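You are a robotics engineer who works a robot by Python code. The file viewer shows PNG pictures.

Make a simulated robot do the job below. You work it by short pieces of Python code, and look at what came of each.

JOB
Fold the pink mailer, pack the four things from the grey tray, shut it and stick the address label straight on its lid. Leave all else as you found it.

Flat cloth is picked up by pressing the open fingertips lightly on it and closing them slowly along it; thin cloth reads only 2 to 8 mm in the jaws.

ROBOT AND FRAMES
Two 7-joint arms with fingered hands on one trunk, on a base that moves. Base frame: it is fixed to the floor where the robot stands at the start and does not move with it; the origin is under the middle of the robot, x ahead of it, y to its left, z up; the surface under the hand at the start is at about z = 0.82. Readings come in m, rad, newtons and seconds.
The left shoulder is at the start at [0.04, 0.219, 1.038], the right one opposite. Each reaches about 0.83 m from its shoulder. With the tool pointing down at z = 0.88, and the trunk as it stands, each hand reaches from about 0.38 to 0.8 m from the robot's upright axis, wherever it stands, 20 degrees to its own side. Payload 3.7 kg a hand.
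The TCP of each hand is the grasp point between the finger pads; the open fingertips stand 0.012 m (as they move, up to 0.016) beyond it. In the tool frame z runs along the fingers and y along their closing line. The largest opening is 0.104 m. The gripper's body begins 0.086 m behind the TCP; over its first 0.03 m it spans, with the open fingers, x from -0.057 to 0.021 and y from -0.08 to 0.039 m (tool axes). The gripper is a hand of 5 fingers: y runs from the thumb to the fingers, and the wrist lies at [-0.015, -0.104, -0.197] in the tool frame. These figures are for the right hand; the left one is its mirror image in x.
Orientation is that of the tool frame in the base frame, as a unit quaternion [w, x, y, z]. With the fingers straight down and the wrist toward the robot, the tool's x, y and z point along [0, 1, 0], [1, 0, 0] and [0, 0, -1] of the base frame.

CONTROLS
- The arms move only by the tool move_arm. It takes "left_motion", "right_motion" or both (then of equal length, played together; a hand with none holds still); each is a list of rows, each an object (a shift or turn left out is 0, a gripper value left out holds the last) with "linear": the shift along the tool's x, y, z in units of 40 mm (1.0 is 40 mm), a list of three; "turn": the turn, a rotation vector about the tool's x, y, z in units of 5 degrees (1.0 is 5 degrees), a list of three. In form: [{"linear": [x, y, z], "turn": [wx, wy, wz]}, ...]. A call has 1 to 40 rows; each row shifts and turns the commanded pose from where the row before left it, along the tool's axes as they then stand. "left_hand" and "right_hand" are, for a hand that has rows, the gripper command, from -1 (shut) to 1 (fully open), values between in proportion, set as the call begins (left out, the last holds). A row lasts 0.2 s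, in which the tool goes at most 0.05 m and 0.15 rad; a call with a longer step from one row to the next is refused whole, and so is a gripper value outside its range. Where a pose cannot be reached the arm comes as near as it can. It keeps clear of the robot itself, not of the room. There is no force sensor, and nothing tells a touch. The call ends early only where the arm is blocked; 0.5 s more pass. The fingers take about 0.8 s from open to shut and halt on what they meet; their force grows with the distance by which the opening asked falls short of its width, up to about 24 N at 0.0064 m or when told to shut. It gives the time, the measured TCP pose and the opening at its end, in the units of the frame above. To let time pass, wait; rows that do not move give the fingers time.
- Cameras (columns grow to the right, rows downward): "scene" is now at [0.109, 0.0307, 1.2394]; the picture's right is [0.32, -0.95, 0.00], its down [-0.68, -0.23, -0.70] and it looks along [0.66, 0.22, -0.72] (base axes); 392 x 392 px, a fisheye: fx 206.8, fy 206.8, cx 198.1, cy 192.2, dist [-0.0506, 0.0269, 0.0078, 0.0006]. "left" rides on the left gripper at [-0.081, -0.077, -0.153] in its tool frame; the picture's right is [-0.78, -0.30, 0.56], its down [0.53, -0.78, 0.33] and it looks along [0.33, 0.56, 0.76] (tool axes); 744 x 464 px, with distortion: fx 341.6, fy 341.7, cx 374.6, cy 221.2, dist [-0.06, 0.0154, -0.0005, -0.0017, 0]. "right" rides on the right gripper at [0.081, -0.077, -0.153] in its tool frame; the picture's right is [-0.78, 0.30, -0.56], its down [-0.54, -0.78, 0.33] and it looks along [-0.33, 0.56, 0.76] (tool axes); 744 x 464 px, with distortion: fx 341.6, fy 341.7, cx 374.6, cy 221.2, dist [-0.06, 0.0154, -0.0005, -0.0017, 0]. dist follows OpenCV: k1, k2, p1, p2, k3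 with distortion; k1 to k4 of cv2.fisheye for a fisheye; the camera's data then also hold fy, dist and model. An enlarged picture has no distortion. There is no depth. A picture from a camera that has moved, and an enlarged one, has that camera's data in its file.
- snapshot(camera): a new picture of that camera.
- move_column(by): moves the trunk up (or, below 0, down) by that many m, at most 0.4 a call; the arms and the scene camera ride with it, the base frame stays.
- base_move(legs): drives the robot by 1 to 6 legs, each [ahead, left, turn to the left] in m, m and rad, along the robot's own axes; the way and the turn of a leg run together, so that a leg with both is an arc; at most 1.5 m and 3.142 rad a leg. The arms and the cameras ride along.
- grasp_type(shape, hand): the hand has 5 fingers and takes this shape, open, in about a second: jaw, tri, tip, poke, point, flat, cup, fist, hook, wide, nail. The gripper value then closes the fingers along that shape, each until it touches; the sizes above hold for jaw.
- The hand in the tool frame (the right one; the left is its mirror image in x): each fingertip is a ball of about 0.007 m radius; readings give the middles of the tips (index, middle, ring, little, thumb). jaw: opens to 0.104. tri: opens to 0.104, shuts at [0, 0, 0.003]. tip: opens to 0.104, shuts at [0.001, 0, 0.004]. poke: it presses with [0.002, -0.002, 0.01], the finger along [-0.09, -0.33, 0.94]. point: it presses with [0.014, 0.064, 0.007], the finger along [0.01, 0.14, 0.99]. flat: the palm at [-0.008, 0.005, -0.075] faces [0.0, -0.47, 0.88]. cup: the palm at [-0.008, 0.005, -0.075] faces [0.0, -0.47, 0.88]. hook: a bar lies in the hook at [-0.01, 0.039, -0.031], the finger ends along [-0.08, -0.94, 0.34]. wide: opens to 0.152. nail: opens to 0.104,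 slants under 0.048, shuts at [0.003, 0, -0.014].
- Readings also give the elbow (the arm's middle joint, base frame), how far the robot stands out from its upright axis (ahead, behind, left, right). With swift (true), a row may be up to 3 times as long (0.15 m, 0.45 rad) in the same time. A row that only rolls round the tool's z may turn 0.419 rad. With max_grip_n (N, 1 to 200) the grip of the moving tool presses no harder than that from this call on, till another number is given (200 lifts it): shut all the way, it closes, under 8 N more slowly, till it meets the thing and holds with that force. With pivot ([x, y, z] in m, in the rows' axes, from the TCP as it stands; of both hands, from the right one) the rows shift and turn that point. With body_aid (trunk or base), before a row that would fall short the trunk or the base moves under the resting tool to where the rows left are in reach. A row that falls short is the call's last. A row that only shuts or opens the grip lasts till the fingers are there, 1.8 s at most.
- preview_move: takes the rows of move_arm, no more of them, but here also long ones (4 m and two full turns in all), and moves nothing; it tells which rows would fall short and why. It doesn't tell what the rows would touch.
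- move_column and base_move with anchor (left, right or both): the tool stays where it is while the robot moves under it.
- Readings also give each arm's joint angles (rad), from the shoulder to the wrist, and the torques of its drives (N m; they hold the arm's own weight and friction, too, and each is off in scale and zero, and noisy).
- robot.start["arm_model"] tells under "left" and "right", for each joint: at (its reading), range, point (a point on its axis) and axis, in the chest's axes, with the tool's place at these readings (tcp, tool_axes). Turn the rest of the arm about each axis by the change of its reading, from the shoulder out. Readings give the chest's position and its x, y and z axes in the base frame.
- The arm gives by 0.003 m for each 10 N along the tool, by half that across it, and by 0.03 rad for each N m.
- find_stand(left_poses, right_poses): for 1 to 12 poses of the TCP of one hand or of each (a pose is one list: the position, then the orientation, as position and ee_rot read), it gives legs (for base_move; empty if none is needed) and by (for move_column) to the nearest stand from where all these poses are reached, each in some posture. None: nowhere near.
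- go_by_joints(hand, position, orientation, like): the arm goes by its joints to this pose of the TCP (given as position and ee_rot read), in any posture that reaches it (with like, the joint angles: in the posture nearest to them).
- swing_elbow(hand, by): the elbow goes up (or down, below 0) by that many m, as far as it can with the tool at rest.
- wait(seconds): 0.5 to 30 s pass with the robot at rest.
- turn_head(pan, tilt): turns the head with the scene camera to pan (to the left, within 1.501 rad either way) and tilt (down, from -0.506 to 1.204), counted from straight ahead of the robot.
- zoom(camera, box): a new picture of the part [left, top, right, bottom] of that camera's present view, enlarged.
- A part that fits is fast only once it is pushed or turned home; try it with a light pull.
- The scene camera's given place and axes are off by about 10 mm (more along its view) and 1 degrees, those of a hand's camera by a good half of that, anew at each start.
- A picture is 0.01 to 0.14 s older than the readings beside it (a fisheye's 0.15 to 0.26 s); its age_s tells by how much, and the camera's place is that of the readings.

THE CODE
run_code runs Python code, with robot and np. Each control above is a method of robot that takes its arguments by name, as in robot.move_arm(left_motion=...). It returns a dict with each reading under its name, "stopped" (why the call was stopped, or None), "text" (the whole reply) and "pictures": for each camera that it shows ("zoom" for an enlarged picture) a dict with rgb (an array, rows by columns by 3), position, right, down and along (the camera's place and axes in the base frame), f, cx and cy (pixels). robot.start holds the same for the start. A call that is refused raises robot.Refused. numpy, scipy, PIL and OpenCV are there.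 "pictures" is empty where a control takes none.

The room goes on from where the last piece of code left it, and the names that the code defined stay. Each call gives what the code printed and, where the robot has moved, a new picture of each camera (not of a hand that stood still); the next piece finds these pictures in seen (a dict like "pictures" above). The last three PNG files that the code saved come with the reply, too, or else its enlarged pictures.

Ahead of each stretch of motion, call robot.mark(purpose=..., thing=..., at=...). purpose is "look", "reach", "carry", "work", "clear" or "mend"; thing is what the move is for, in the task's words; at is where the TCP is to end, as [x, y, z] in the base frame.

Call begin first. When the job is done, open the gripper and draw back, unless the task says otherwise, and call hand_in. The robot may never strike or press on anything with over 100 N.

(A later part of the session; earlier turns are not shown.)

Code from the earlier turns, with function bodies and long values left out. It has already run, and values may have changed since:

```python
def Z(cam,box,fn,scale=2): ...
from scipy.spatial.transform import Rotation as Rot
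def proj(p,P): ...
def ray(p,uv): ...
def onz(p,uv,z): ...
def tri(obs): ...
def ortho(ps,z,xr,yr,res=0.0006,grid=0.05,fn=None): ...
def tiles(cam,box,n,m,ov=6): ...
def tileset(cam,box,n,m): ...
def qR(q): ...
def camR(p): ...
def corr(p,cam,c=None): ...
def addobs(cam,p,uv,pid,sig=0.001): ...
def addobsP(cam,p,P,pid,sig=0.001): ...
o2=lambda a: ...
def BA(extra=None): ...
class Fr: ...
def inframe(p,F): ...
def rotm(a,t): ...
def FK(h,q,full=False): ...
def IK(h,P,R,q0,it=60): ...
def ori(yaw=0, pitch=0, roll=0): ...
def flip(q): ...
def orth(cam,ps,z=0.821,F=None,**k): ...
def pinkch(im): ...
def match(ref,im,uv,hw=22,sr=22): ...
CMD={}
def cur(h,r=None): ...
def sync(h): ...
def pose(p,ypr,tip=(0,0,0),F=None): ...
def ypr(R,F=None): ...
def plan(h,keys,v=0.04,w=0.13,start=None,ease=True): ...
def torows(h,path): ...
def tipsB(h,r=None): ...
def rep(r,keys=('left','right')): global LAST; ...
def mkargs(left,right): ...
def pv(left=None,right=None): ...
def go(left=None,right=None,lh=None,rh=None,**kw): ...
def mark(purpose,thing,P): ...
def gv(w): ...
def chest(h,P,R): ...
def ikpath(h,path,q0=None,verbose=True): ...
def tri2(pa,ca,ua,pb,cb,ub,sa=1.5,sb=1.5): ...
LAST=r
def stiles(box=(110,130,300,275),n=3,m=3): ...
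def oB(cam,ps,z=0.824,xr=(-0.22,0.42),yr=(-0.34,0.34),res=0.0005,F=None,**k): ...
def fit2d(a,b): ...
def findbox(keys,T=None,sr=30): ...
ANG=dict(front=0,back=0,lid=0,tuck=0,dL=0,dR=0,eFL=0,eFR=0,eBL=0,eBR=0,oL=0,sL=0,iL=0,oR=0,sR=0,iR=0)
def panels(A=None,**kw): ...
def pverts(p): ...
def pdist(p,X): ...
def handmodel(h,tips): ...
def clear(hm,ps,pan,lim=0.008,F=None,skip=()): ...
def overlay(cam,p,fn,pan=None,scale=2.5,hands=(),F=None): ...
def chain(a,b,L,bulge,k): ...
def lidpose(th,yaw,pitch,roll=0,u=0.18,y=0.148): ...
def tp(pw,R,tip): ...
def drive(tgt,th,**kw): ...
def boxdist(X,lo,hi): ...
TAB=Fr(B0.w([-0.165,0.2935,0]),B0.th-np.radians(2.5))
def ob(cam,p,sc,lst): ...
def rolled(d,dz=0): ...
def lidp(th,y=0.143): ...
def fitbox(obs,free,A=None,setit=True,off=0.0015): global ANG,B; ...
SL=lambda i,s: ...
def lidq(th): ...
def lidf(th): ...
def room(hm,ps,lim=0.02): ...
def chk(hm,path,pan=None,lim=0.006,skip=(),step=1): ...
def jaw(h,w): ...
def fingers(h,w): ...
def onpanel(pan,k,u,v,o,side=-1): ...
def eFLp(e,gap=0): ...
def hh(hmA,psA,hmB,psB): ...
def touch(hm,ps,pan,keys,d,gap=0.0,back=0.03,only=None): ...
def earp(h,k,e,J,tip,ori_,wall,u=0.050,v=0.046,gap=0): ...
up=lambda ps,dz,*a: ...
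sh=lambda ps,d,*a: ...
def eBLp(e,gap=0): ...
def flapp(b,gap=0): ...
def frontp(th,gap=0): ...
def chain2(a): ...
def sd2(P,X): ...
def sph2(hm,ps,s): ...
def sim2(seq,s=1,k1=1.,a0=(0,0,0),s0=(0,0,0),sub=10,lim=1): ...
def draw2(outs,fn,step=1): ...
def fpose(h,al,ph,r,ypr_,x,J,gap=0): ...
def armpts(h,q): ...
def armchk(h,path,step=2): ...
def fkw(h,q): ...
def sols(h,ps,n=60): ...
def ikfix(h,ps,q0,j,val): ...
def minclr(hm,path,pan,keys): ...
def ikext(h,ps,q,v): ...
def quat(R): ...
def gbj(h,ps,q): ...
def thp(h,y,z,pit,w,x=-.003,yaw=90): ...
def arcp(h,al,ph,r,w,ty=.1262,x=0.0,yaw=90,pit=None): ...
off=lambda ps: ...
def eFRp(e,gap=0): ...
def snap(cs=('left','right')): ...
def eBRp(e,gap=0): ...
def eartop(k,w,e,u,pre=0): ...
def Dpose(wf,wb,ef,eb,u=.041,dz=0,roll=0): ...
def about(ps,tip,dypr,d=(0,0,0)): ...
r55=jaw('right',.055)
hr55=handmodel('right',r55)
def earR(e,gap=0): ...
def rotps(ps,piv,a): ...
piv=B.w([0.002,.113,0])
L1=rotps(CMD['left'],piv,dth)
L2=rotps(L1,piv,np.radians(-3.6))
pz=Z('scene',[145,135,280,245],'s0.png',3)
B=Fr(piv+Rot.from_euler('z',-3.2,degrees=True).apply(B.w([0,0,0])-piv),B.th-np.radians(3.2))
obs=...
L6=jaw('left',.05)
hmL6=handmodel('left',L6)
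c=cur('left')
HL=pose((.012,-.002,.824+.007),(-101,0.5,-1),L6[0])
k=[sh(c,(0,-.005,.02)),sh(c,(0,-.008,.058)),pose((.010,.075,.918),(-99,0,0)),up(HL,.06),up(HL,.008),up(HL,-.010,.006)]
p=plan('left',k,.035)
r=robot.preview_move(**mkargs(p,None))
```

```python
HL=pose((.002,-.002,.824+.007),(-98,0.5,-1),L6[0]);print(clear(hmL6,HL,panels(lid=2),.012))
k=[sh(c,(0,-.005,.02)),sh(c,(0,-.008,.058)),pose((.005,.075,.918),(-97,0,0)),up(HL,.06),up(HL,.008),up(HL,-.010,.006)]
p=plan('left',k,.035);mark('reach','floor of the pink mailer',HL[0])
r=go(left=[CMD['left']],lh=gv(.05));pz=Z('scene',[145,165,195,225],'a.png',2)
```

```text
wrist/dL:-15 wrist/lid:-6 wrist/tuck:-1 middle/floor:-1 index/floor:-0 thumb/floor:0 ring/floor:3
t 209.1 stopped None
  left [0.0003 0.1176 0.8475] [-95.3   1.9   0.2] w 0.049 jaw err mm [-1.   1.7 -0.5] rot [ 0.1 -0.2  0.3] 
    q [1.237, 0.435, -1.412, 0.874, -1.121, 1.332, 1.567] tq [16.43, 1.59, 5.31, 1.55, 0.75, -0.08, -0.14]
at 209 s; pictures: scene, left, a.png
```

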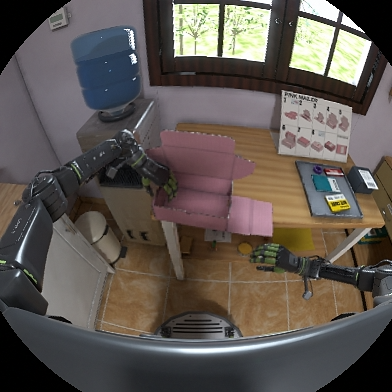

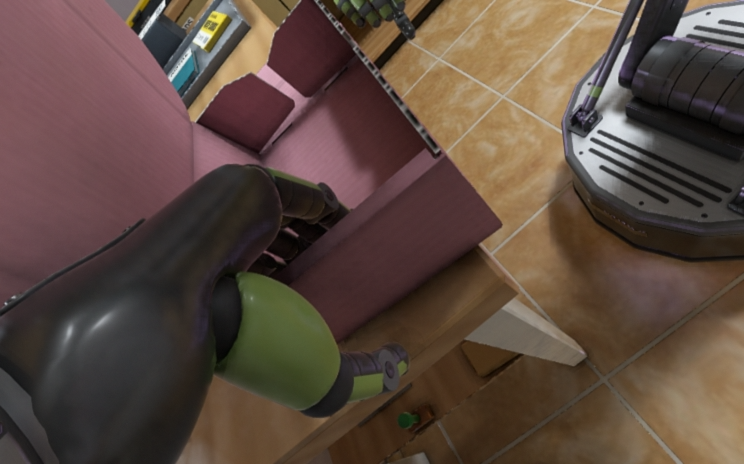

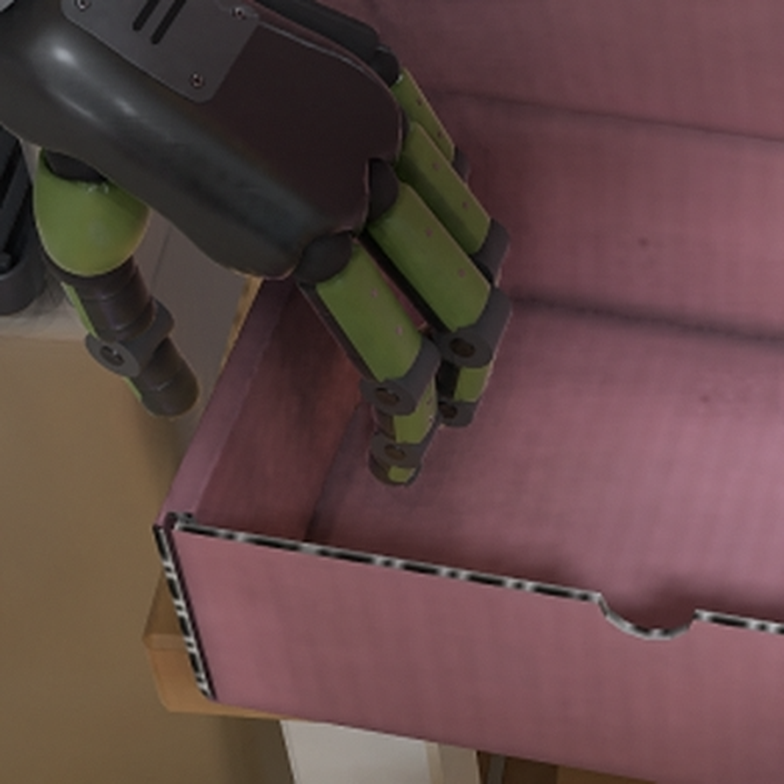

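```python
KR0=fpose('right',0,0,.020,(86,58,0),-.069,r55,.010);print(B.l(KR0[0]),room(hr55,KR0,.03),room(hr55,up(KR0,.05),.03))
pr=plan('right',[KR0],.012);n=max(len(p),len(pr));pr=[CMD['right']]*(n-len(pr))+pr;p=p+[p[-1]]*(n-len(p))
chk(hr55,pr,panels(),.006)
r=go(left=p,right=pr);print(tipsB('left'))
pz=Z('scene',[145,135,280,245],'s0.png',1);overlay('scene',pz,'s.png',panels(lid=0),3)
```

```text
[-0.073  -0.2386  0.7473]  little/table:4  little/table:10
  row 7 ringP/iR:4 ringM/iR:5
  row 8 middleP/iR:2 middleM/iR:3 ringP/iR:4 ringM/iR:5 little/table:10
  row 9 middleP/iR:2 middleM/iR:3 ringP/iR:4 ringM/iR:5 little/table:4
t 211.6 stopped None
  left [0.0123 0.0302 0.8334] [-97.6   0.3  -0.7] w 0.0508 jaw err mm [-0.2  1.3  8.3] rot [ 0.1 -0.3  0.4] 
    q [1.237, 0.22, -1.45, 0.768, -1.164, 1.281, 1.635] tq [8.47, 1.18, 0.36, 0.37, -1.05, -1.1, -0.48]
  right [-0.0752 -0.2384  0.7483] [86.  58.1 -0.4] w 0.055 jaw err mm [-2.1  0.2  1. ] rot [ 0.  -0.2 -0.3] 
    q [0.604, 0.764, -1.487, 0.829, 0.209, 1.415, 0.618] tq [10.09, 6.82, 4.41, 1.98, 0.91, 1.1, 0.16]
[[ 0.002  -0.0007  0.8294]
 [ 0.0189 -0.0024  0.8302]
 [ 0.0354 -0.0056  0.8333]
 [ 0.0496 -0.01    0.8467]
 [ 0.0156  0.0643  0.8302]]
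at 212 s; pictures: scene, right, left, s0.png, s.png
```

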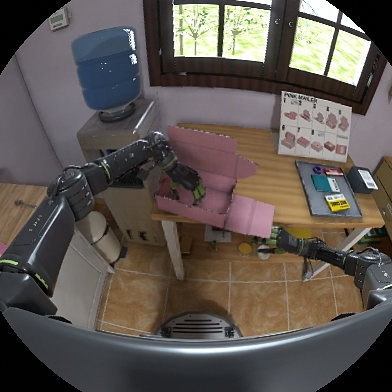

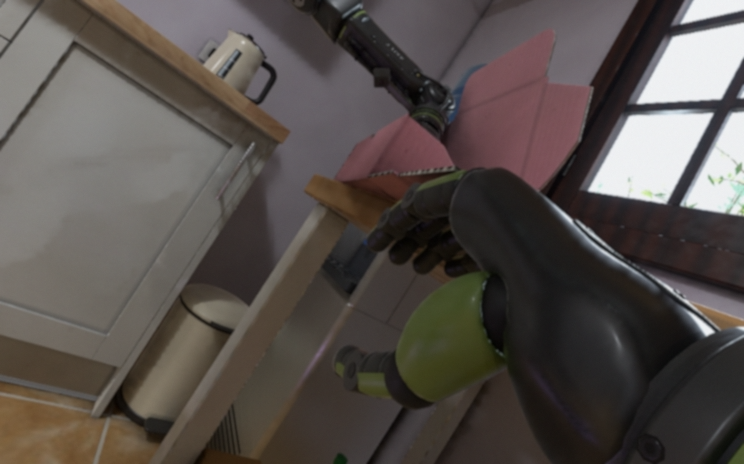

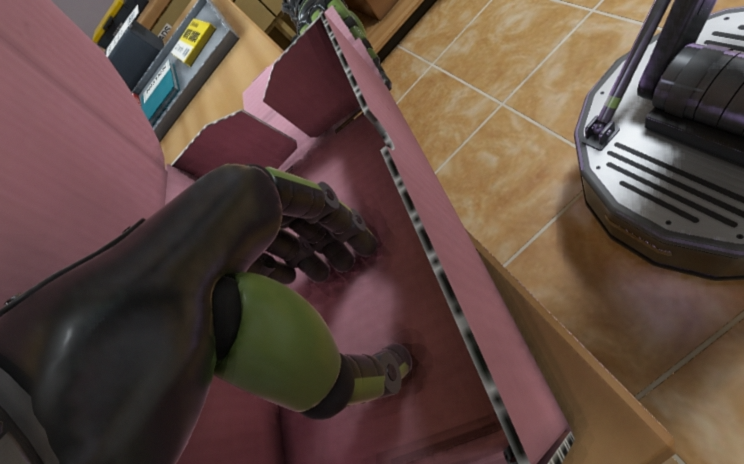

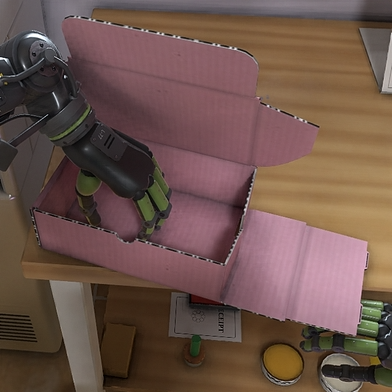

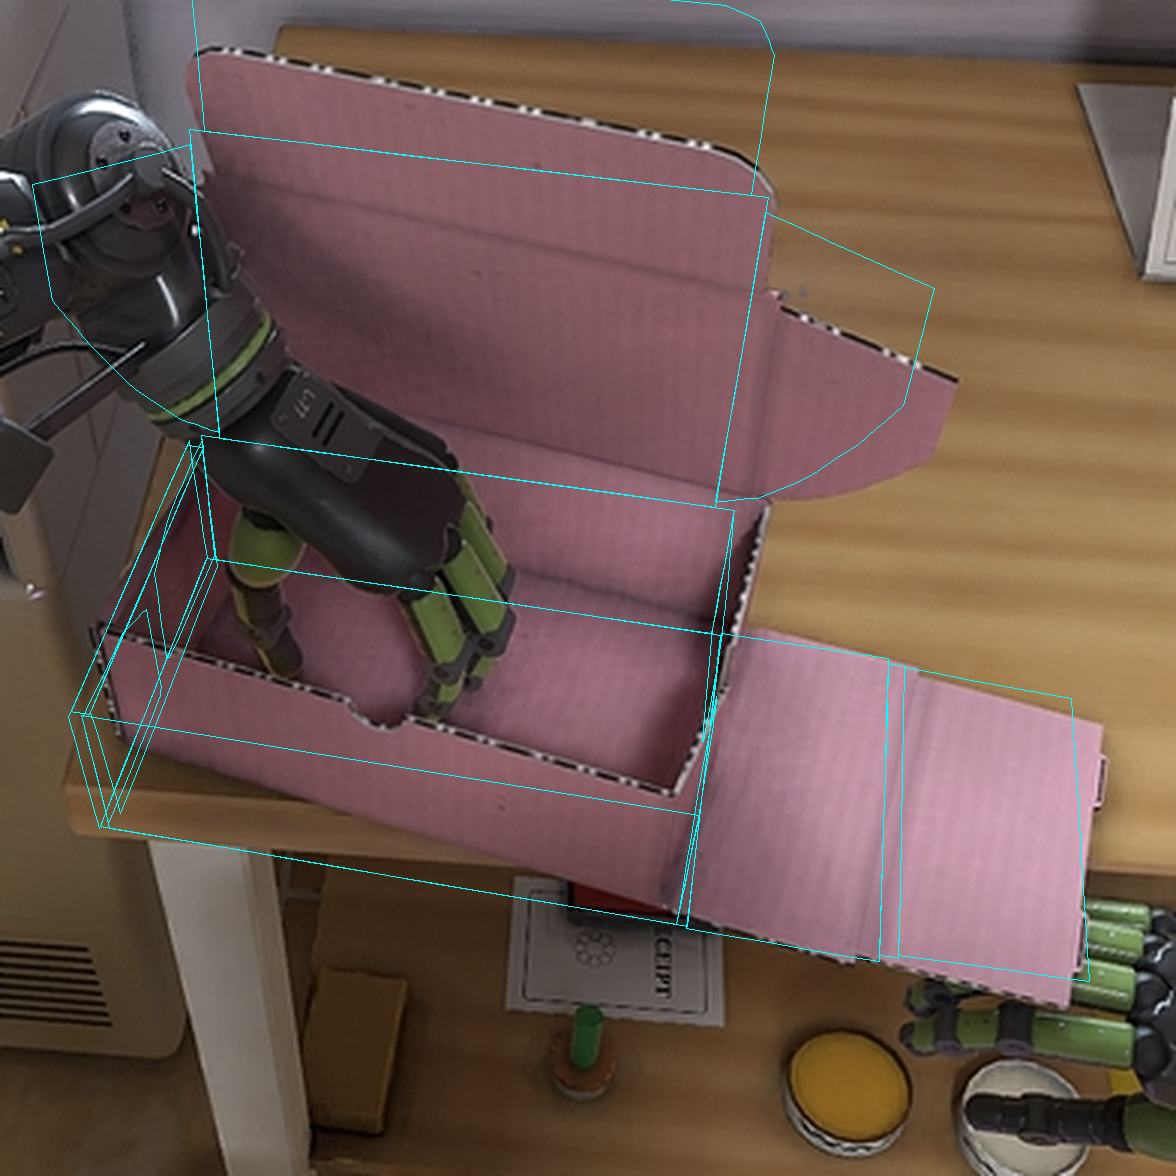

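```python
pics=snap()
obs=ob('scene',pz,3,[((1103,724),'iR',(.070,.068)),((1069,1006),'iR',(.070,-.068)),((918,668),'oR',(.0725,.075)),((854,963),'oR',(.0725,-.075)),((672,793),'front',(.072,-.113,0)),((104,627),'front',(.072,.113,0)),((768,503),'back',(.072,-.113,0)),((958,381),'dR',(.063,.115,0)),((779,294),'lid',(.143,-.105,0)),((120,738),'oL',(0,-.075,0))])
fitbox(obs,['x','y','th','front','back','lid']);print([np.round(TAB.l(B.w(p))[:2],3) for p in([0,0,0],[-.068,-.266,0],[0,-.11,0])],np.degrees(B.th-TAB.th))
rep(LAST);print(tipsB('left'),tipsB('right'));hmLh=handmodel('left',LAST['left_fingertips']);print(clear(hmLh,cur('left'),panels(),.015));print(clear(hr55,cur('right'),panels(),.015))
overlay('scene',pz,'s.png',panels(),3);overlay('left',pics['left'],'l.png',panels(),2)
```

```text
{'x': 25.7, 'y': -3.6, 'th': -8.6, 'front': 89.8, 'back': 86.6, 'lid': 20.4} res [1.6 1.  0.7 1.4 1.6 0.6 0.9 1.  0.6 0.3]
[array([ 0.071, -0.147]), array([-0.064, -0.386]), array([ 0.042, -0.253])] -15.208262617049455
t 211.6 stopped None
  left [-0.0183  0.0314  0.8334] [-89.1   0.3  -0.7] w 0.0508 jaw err mm [-0.4  1.2  8.3] rot [ 0.2 -0.3  0.4] 
    q [1.237, 0.22, -1.45, 0.768, -1.164, 1.281, 1.635] tq [8.47, 1.18, 0.36, 0.37, -1.05, -1.1, -0.48]
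  right [-0.0648 -0.2472  0.7483] [94.6 58.1 -0.4] w 0.055 jaw err mm [-2.1 -0.1  1. ] rot [ 0.1 -0.2 -0.3] 
    q [0.604, 0.764, -1.487, 0.829, 0.209, 1.415, 0.618] tq [10.09, 6.82, 4.41, 1.98, 0.91, 1.1, 0.16]
[[-0.0239 -0.0006  0.8294]
 [-0.0069  0.0002  0.8302]
 [ 0.0099 -0.0006  0.8333]
 [ 0.0246 -0.0027  0.8467]
 [-0.0201  0.0657  0.8302]] [[-0.0727 -0.226   0.7741]
 [-0.0559 -0.2247  0.7753]
 [-0.0398 -0.2265  0.7777]
 [-0.0239 -0.2349  0.7865]
 [-0.0634 -0.2636  0.7156]]
wrist/dL:-10 wrist/lid:-4 index/floor:-2 thumb/floor:-1 middle/floor:-1 wrist/tuck:-1 ring/floor:2
middleP/iR:1 middleM/iR:2 ringP/iR:3 ringM/iR:4 indexP/iR:7 indexM/iR:8
at 212 s; pictures: s.png, l.png
```

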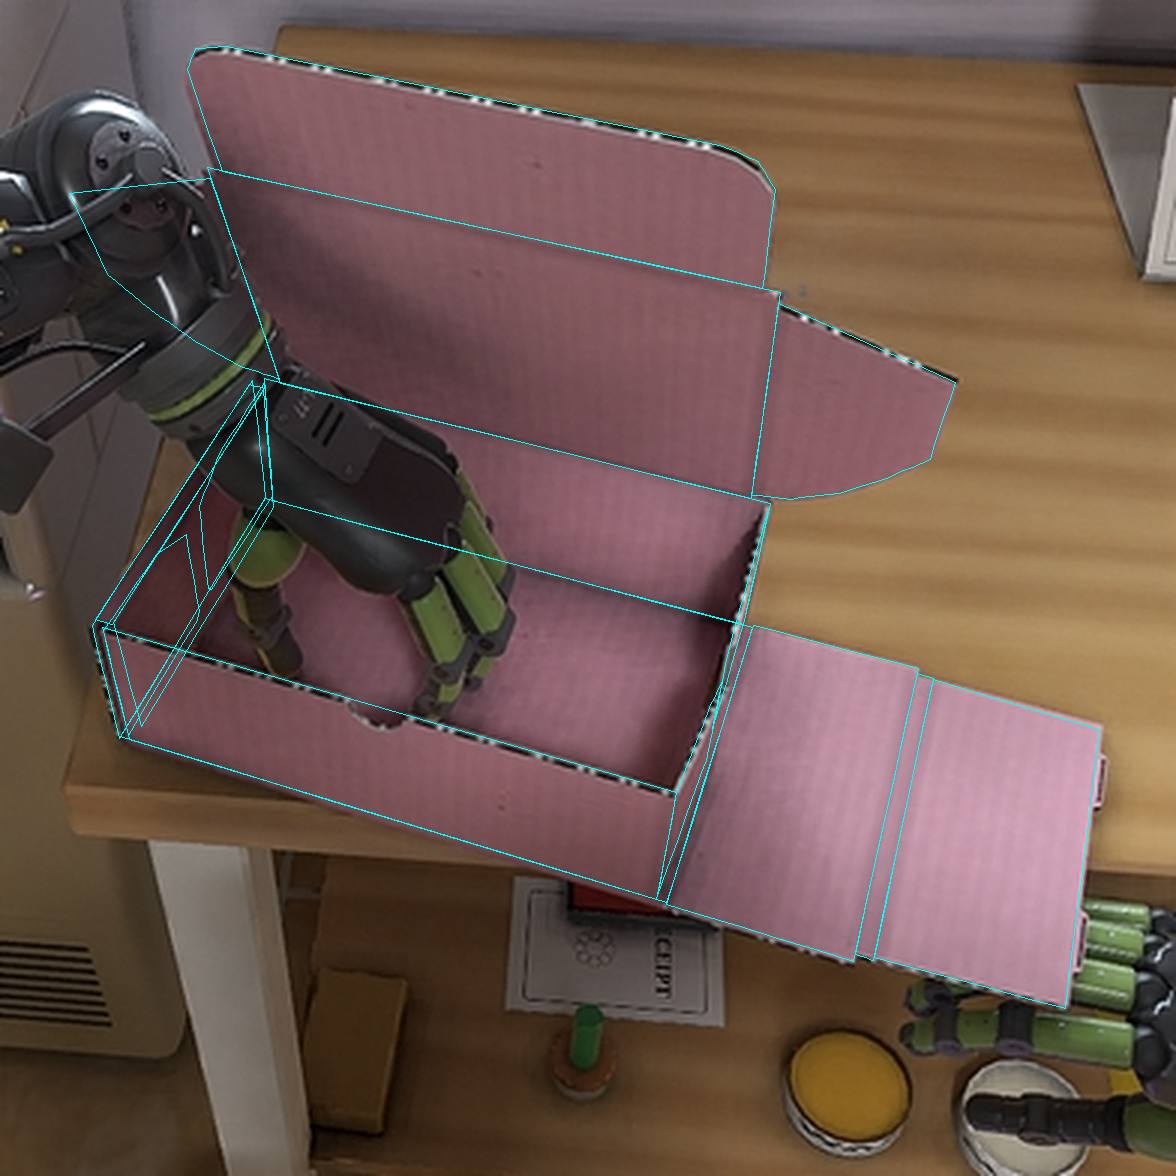

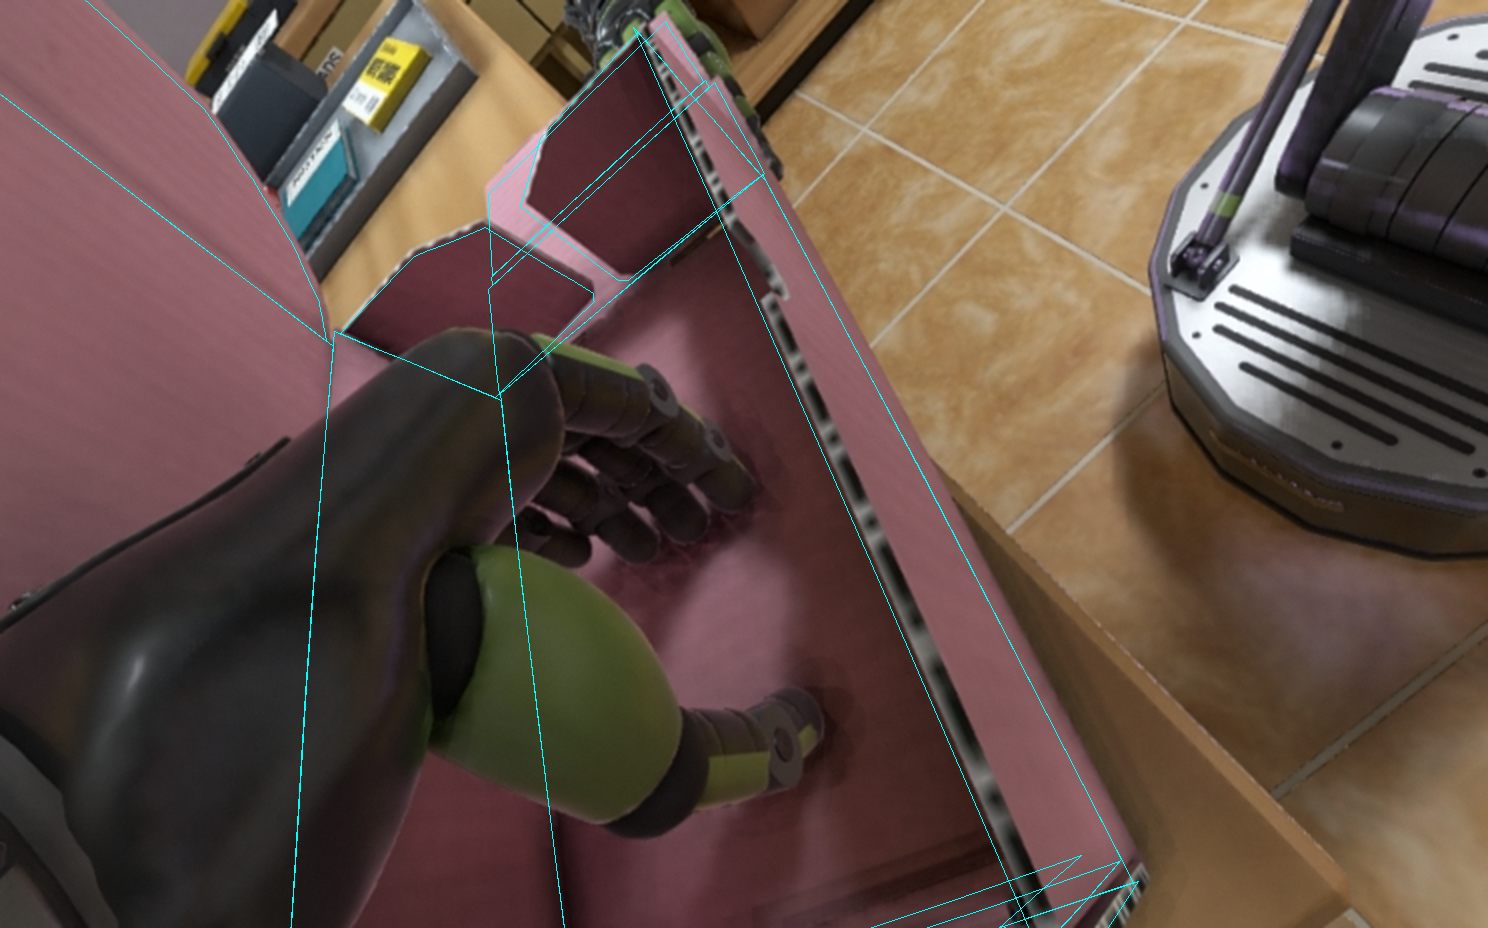

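```python
HL2=about(CMD['left'],L6[1],(0,0,-13),(0,0,.001));print(clear(hmLh,up(HL2,.008),panels(lid=5),.012))
KR=[fpose('right',14,6,.024,(93,58,0),-.063,r55),fpose('right',30,13,.023,(91,57,0),-.052,r55),fpose('right',46,19,.024,(89,56,0),-.032,r55)]
pr=plan('right',KR,.018);chk(hr55,pr,panels(),.006,skip=('oR','sR','iR'));ikpath('right',pr);n=len(pr);pl=plan('left',[HL2],.01,.23/(n-2));print(n,len(pl));pl=(pl+[pl[-1]]*n)[:n]
r=robot.preview_move(**mkargs(pl,pr));print(r['text'][:80]);assert 'every row' in r['text']
mark('work','right side wall of the pink mailer',pr[-1][0]);r=go(left=pl,right=pr)
pics=snap();pan=panels(lid=5,oR=46,sR=10,iR=9);pz=Z('scene',[145,135,280,245],'s0.png',1);overlay('scene',pz,'s.png',pan,3);overlay('right',pics['right'],'r.png',pan,2);overlay('left',pics['left'],'l.png',pan,2)
```

```text
wrist/dL:-26 wrist/lid:-11 wrist/tuck:-4 ring/floor:-1 middle/floor:-0 thumb/floor:3 index/floor:3
  row 0  little/table:5
  row 1  little/table:6
  row 2  little/table:8
right 0.62(j6) 0.68(j6) 0.74(j6) 0.80(j6) 0.86(j6) 0.92(j6) 0.98(j6) 1.03(j6) 1.05(j6)
9 8
every row is in reach
left fingertips at the last pose, as now bent (base frame)
t 213.9 stopped None
  left [-0.0167  0.0298  0.837 ] [-89.2   1.2  -9.5] w 0.0474 jaw err mm [-0.2 -0.4  8.5] rot [-0.7 -4.5  0.3] 
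    q [1.281, -0.093, -1.456, 0.126, -1.103, 1.552, 1.421] tq [8.31, 0.23, -1.12, 0.49, -1.44, -0.24, -0.12]
  right [-0.0366 -0.214   0.8722] [89.3 55.8 -0.7] w 0.055 jaw err mm [-1.7  0.7  0.7] rot [-0.2 -0.4 -0.2] 
    q [0.733, 1.068, -1.41, 1.454, 0.237, 0.955, 0.735] tq [9.82, 6.61, 6.91, 3.52, 1.09, 1.24, 0.11]
at 214 s; pictures: scene, right, left, s.png, r.png, l.png
```

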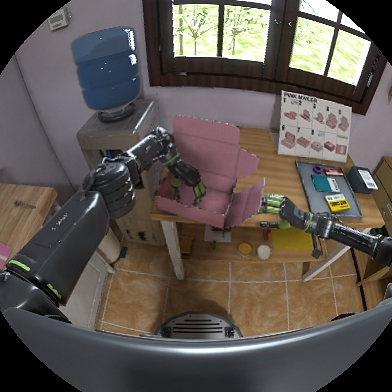

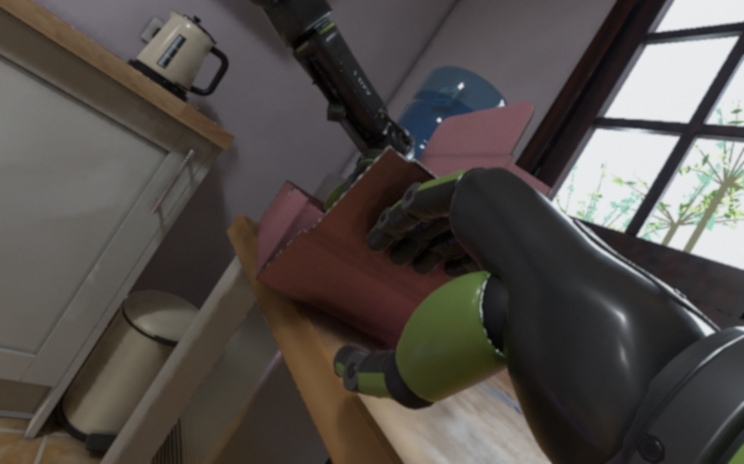

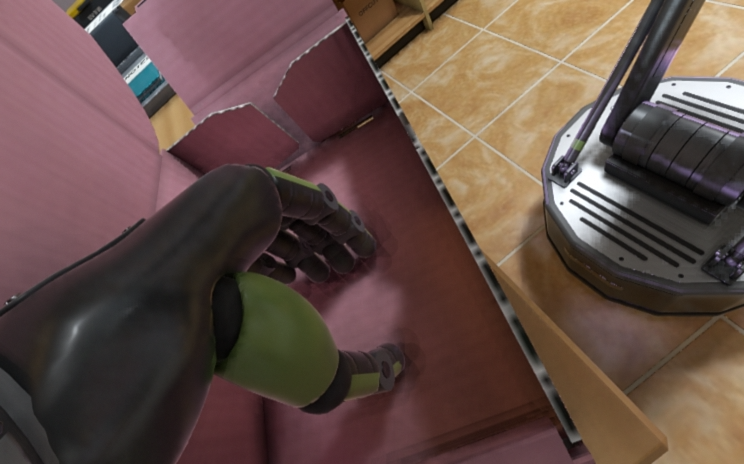

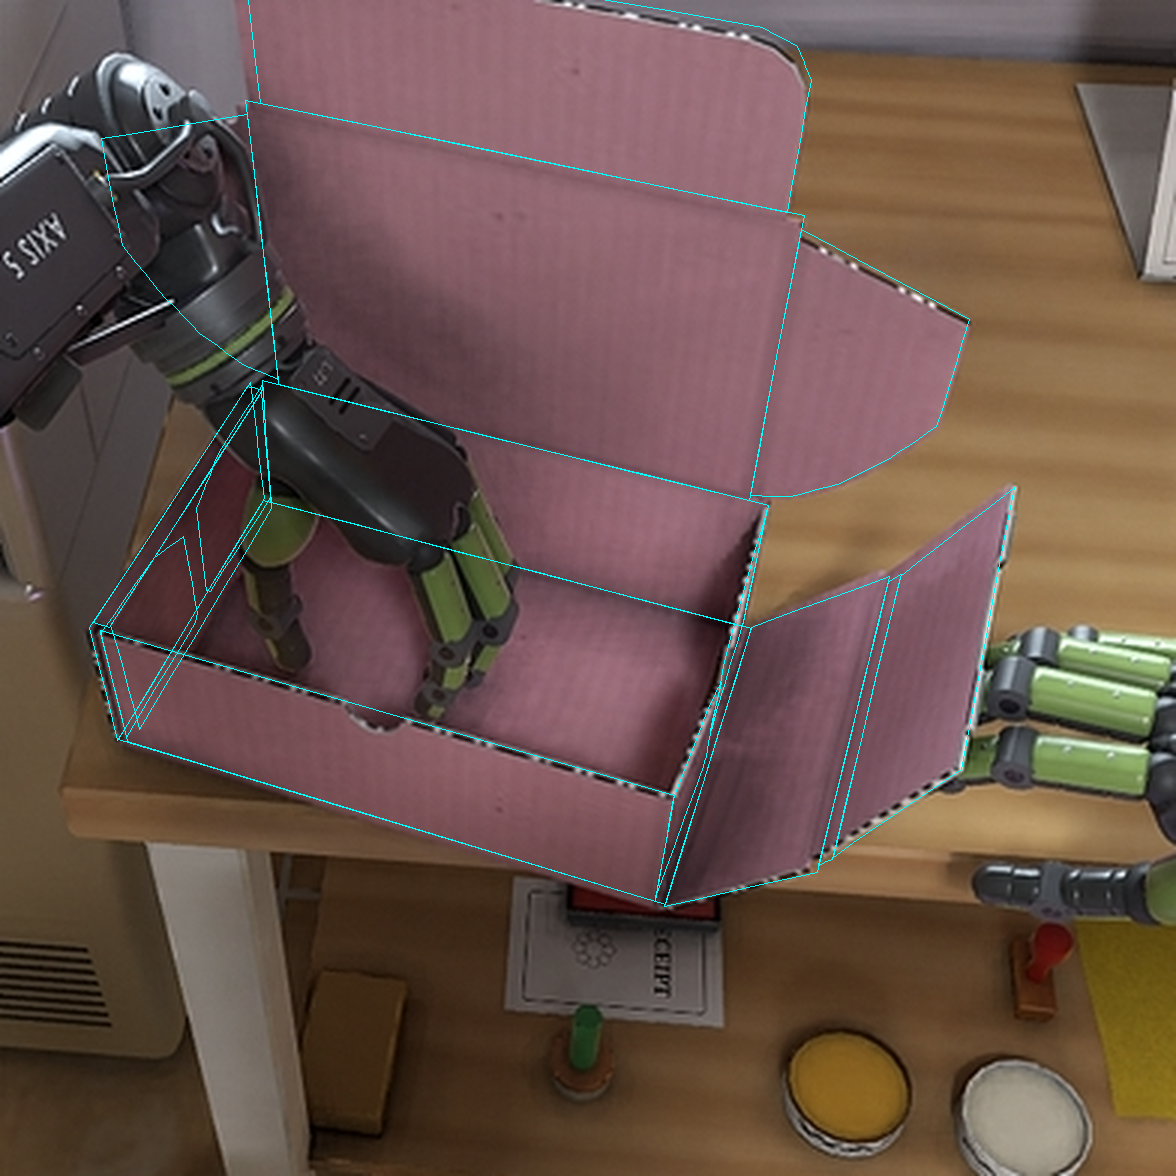

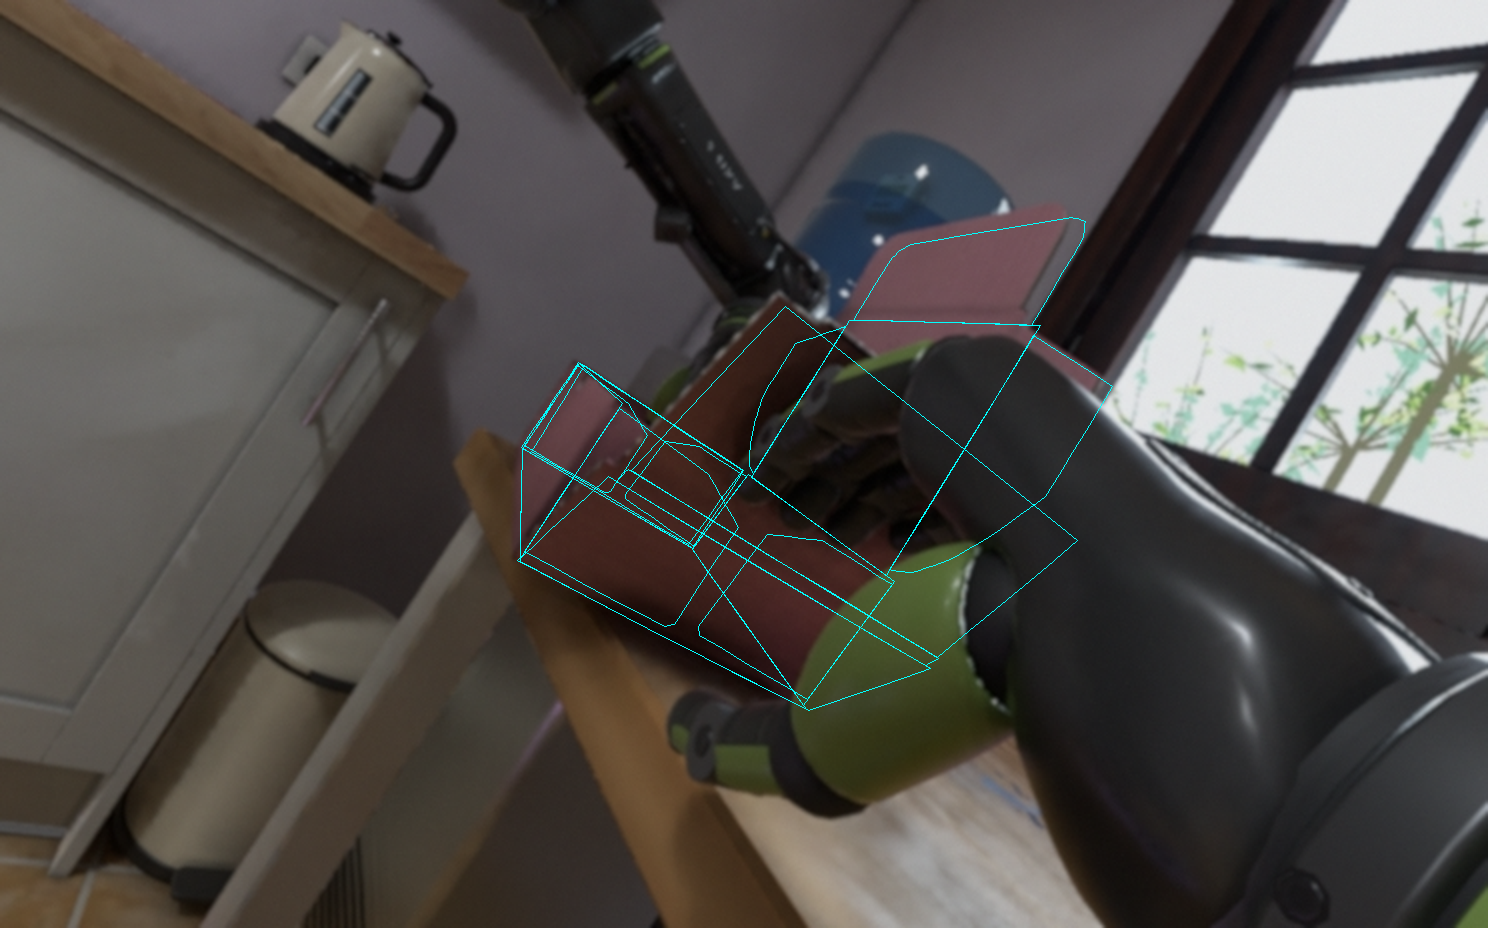

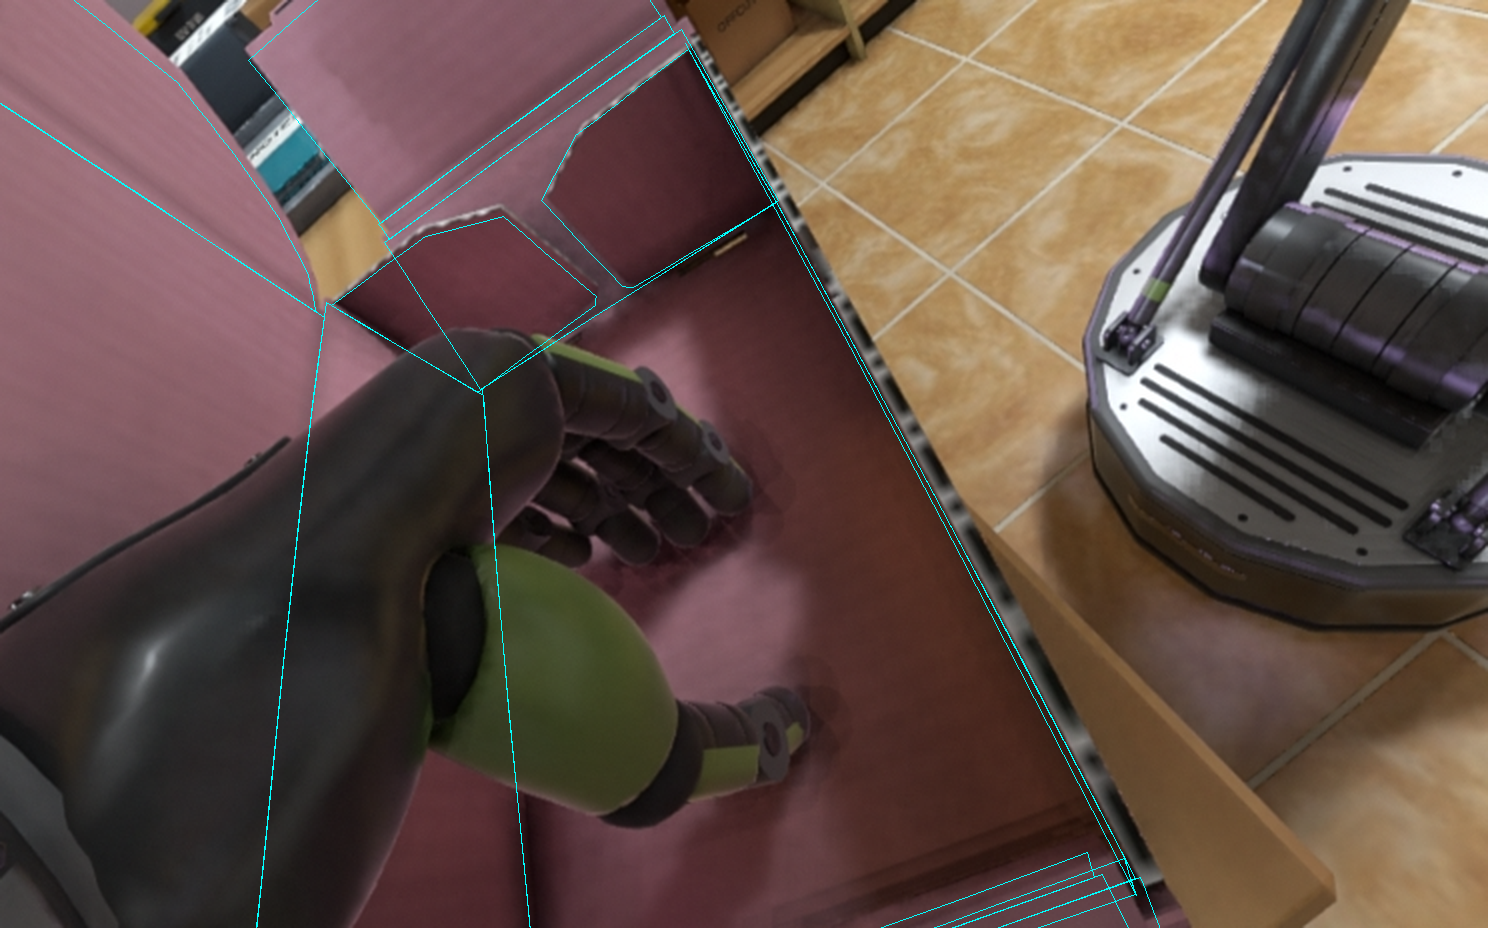

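```python
ANG.update(lid=6)
offR=lambda ps:sh(ps,(0.0012,-0.0005,-0.0008))
KB=[fpose('right',64,25,.027,(88,54,0),-.014,r55),offR(arcp('right',82,36,.030,.055,x=-.004,yaw=88,pit=52)),offR(arcp('right',90,55,.036,.055,x=0,yaw=89,pit=50)),offR(arcp('right',90,70,.040,.055,x=0,yaw=90,pit=44))]
pr=plan('right',KB,.015,.09);ikpath('right',pr);print([hh(hr55,x,hmLh,cur('left')) for x in pr[-2:]]);chk(hr55,pr,panels(),.006,skip=('oR','sR','iR'))
r=robot.preview_move(**mkargs(None,pr));assert 'every row' in r['text']
r=go(right=pr);print(tipsB('right')[[0,1,4]])
pics=snap();pan=panels(oR=90,sR=38,iR=32);pz=Z('scene',[170,150,270,235],'s0.png',1);overlay('scene',pz,'s.png',pan,2.5);overlay('right',pics['right'],'r.png',pan,2);overlay('left',pics['left'],'l.png',pan,2)
```

```text
ph 36 finger [0.1187 0.9314] pitch 52 thumb [-0.008  -0.1627  0.877 ]
ph 55 finger [0.0886 0.9283] pitch 50 thumb [-0.0033 -0.1345  0.8755]
ph 70 finger [0.0779 0.9217] pitch 44 thumb [-0.0025 -0.1291  0.874 ]
right 1.06(j4) 1.04(j4) 1.03(j4) 1.02(j4) 1.02(j4) 1.02(j4) 1.03(j4) 1.05(j4) 1.04(j4) 1.03(j4)
['middle/middleP:64', 'middle/middleP:59']
t 216.4 stopped None
  right [-0.0018 -0.1059  0.9026] [90.3 44.2 -0.4] w 0.0551 jaw err mm [-0.5  0.5  2.2] rot [ 0.2 -0.3  0.1] 
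    q [1.108, 0.888, -1.616, 1.508, 0.093, 0.581, 1.031] tq [11.55, 2.11, 6.83, 2.67, 0.57, 0.76, 0.14]
[[-0.0075 -0.0783  0.9236]
 [ 0.009  -0.0784  0.9234]
 [-0.0015 -0.1298  0.8748]]
at 216 s; pictures: scene, right, s.png, r.png, l.png
```

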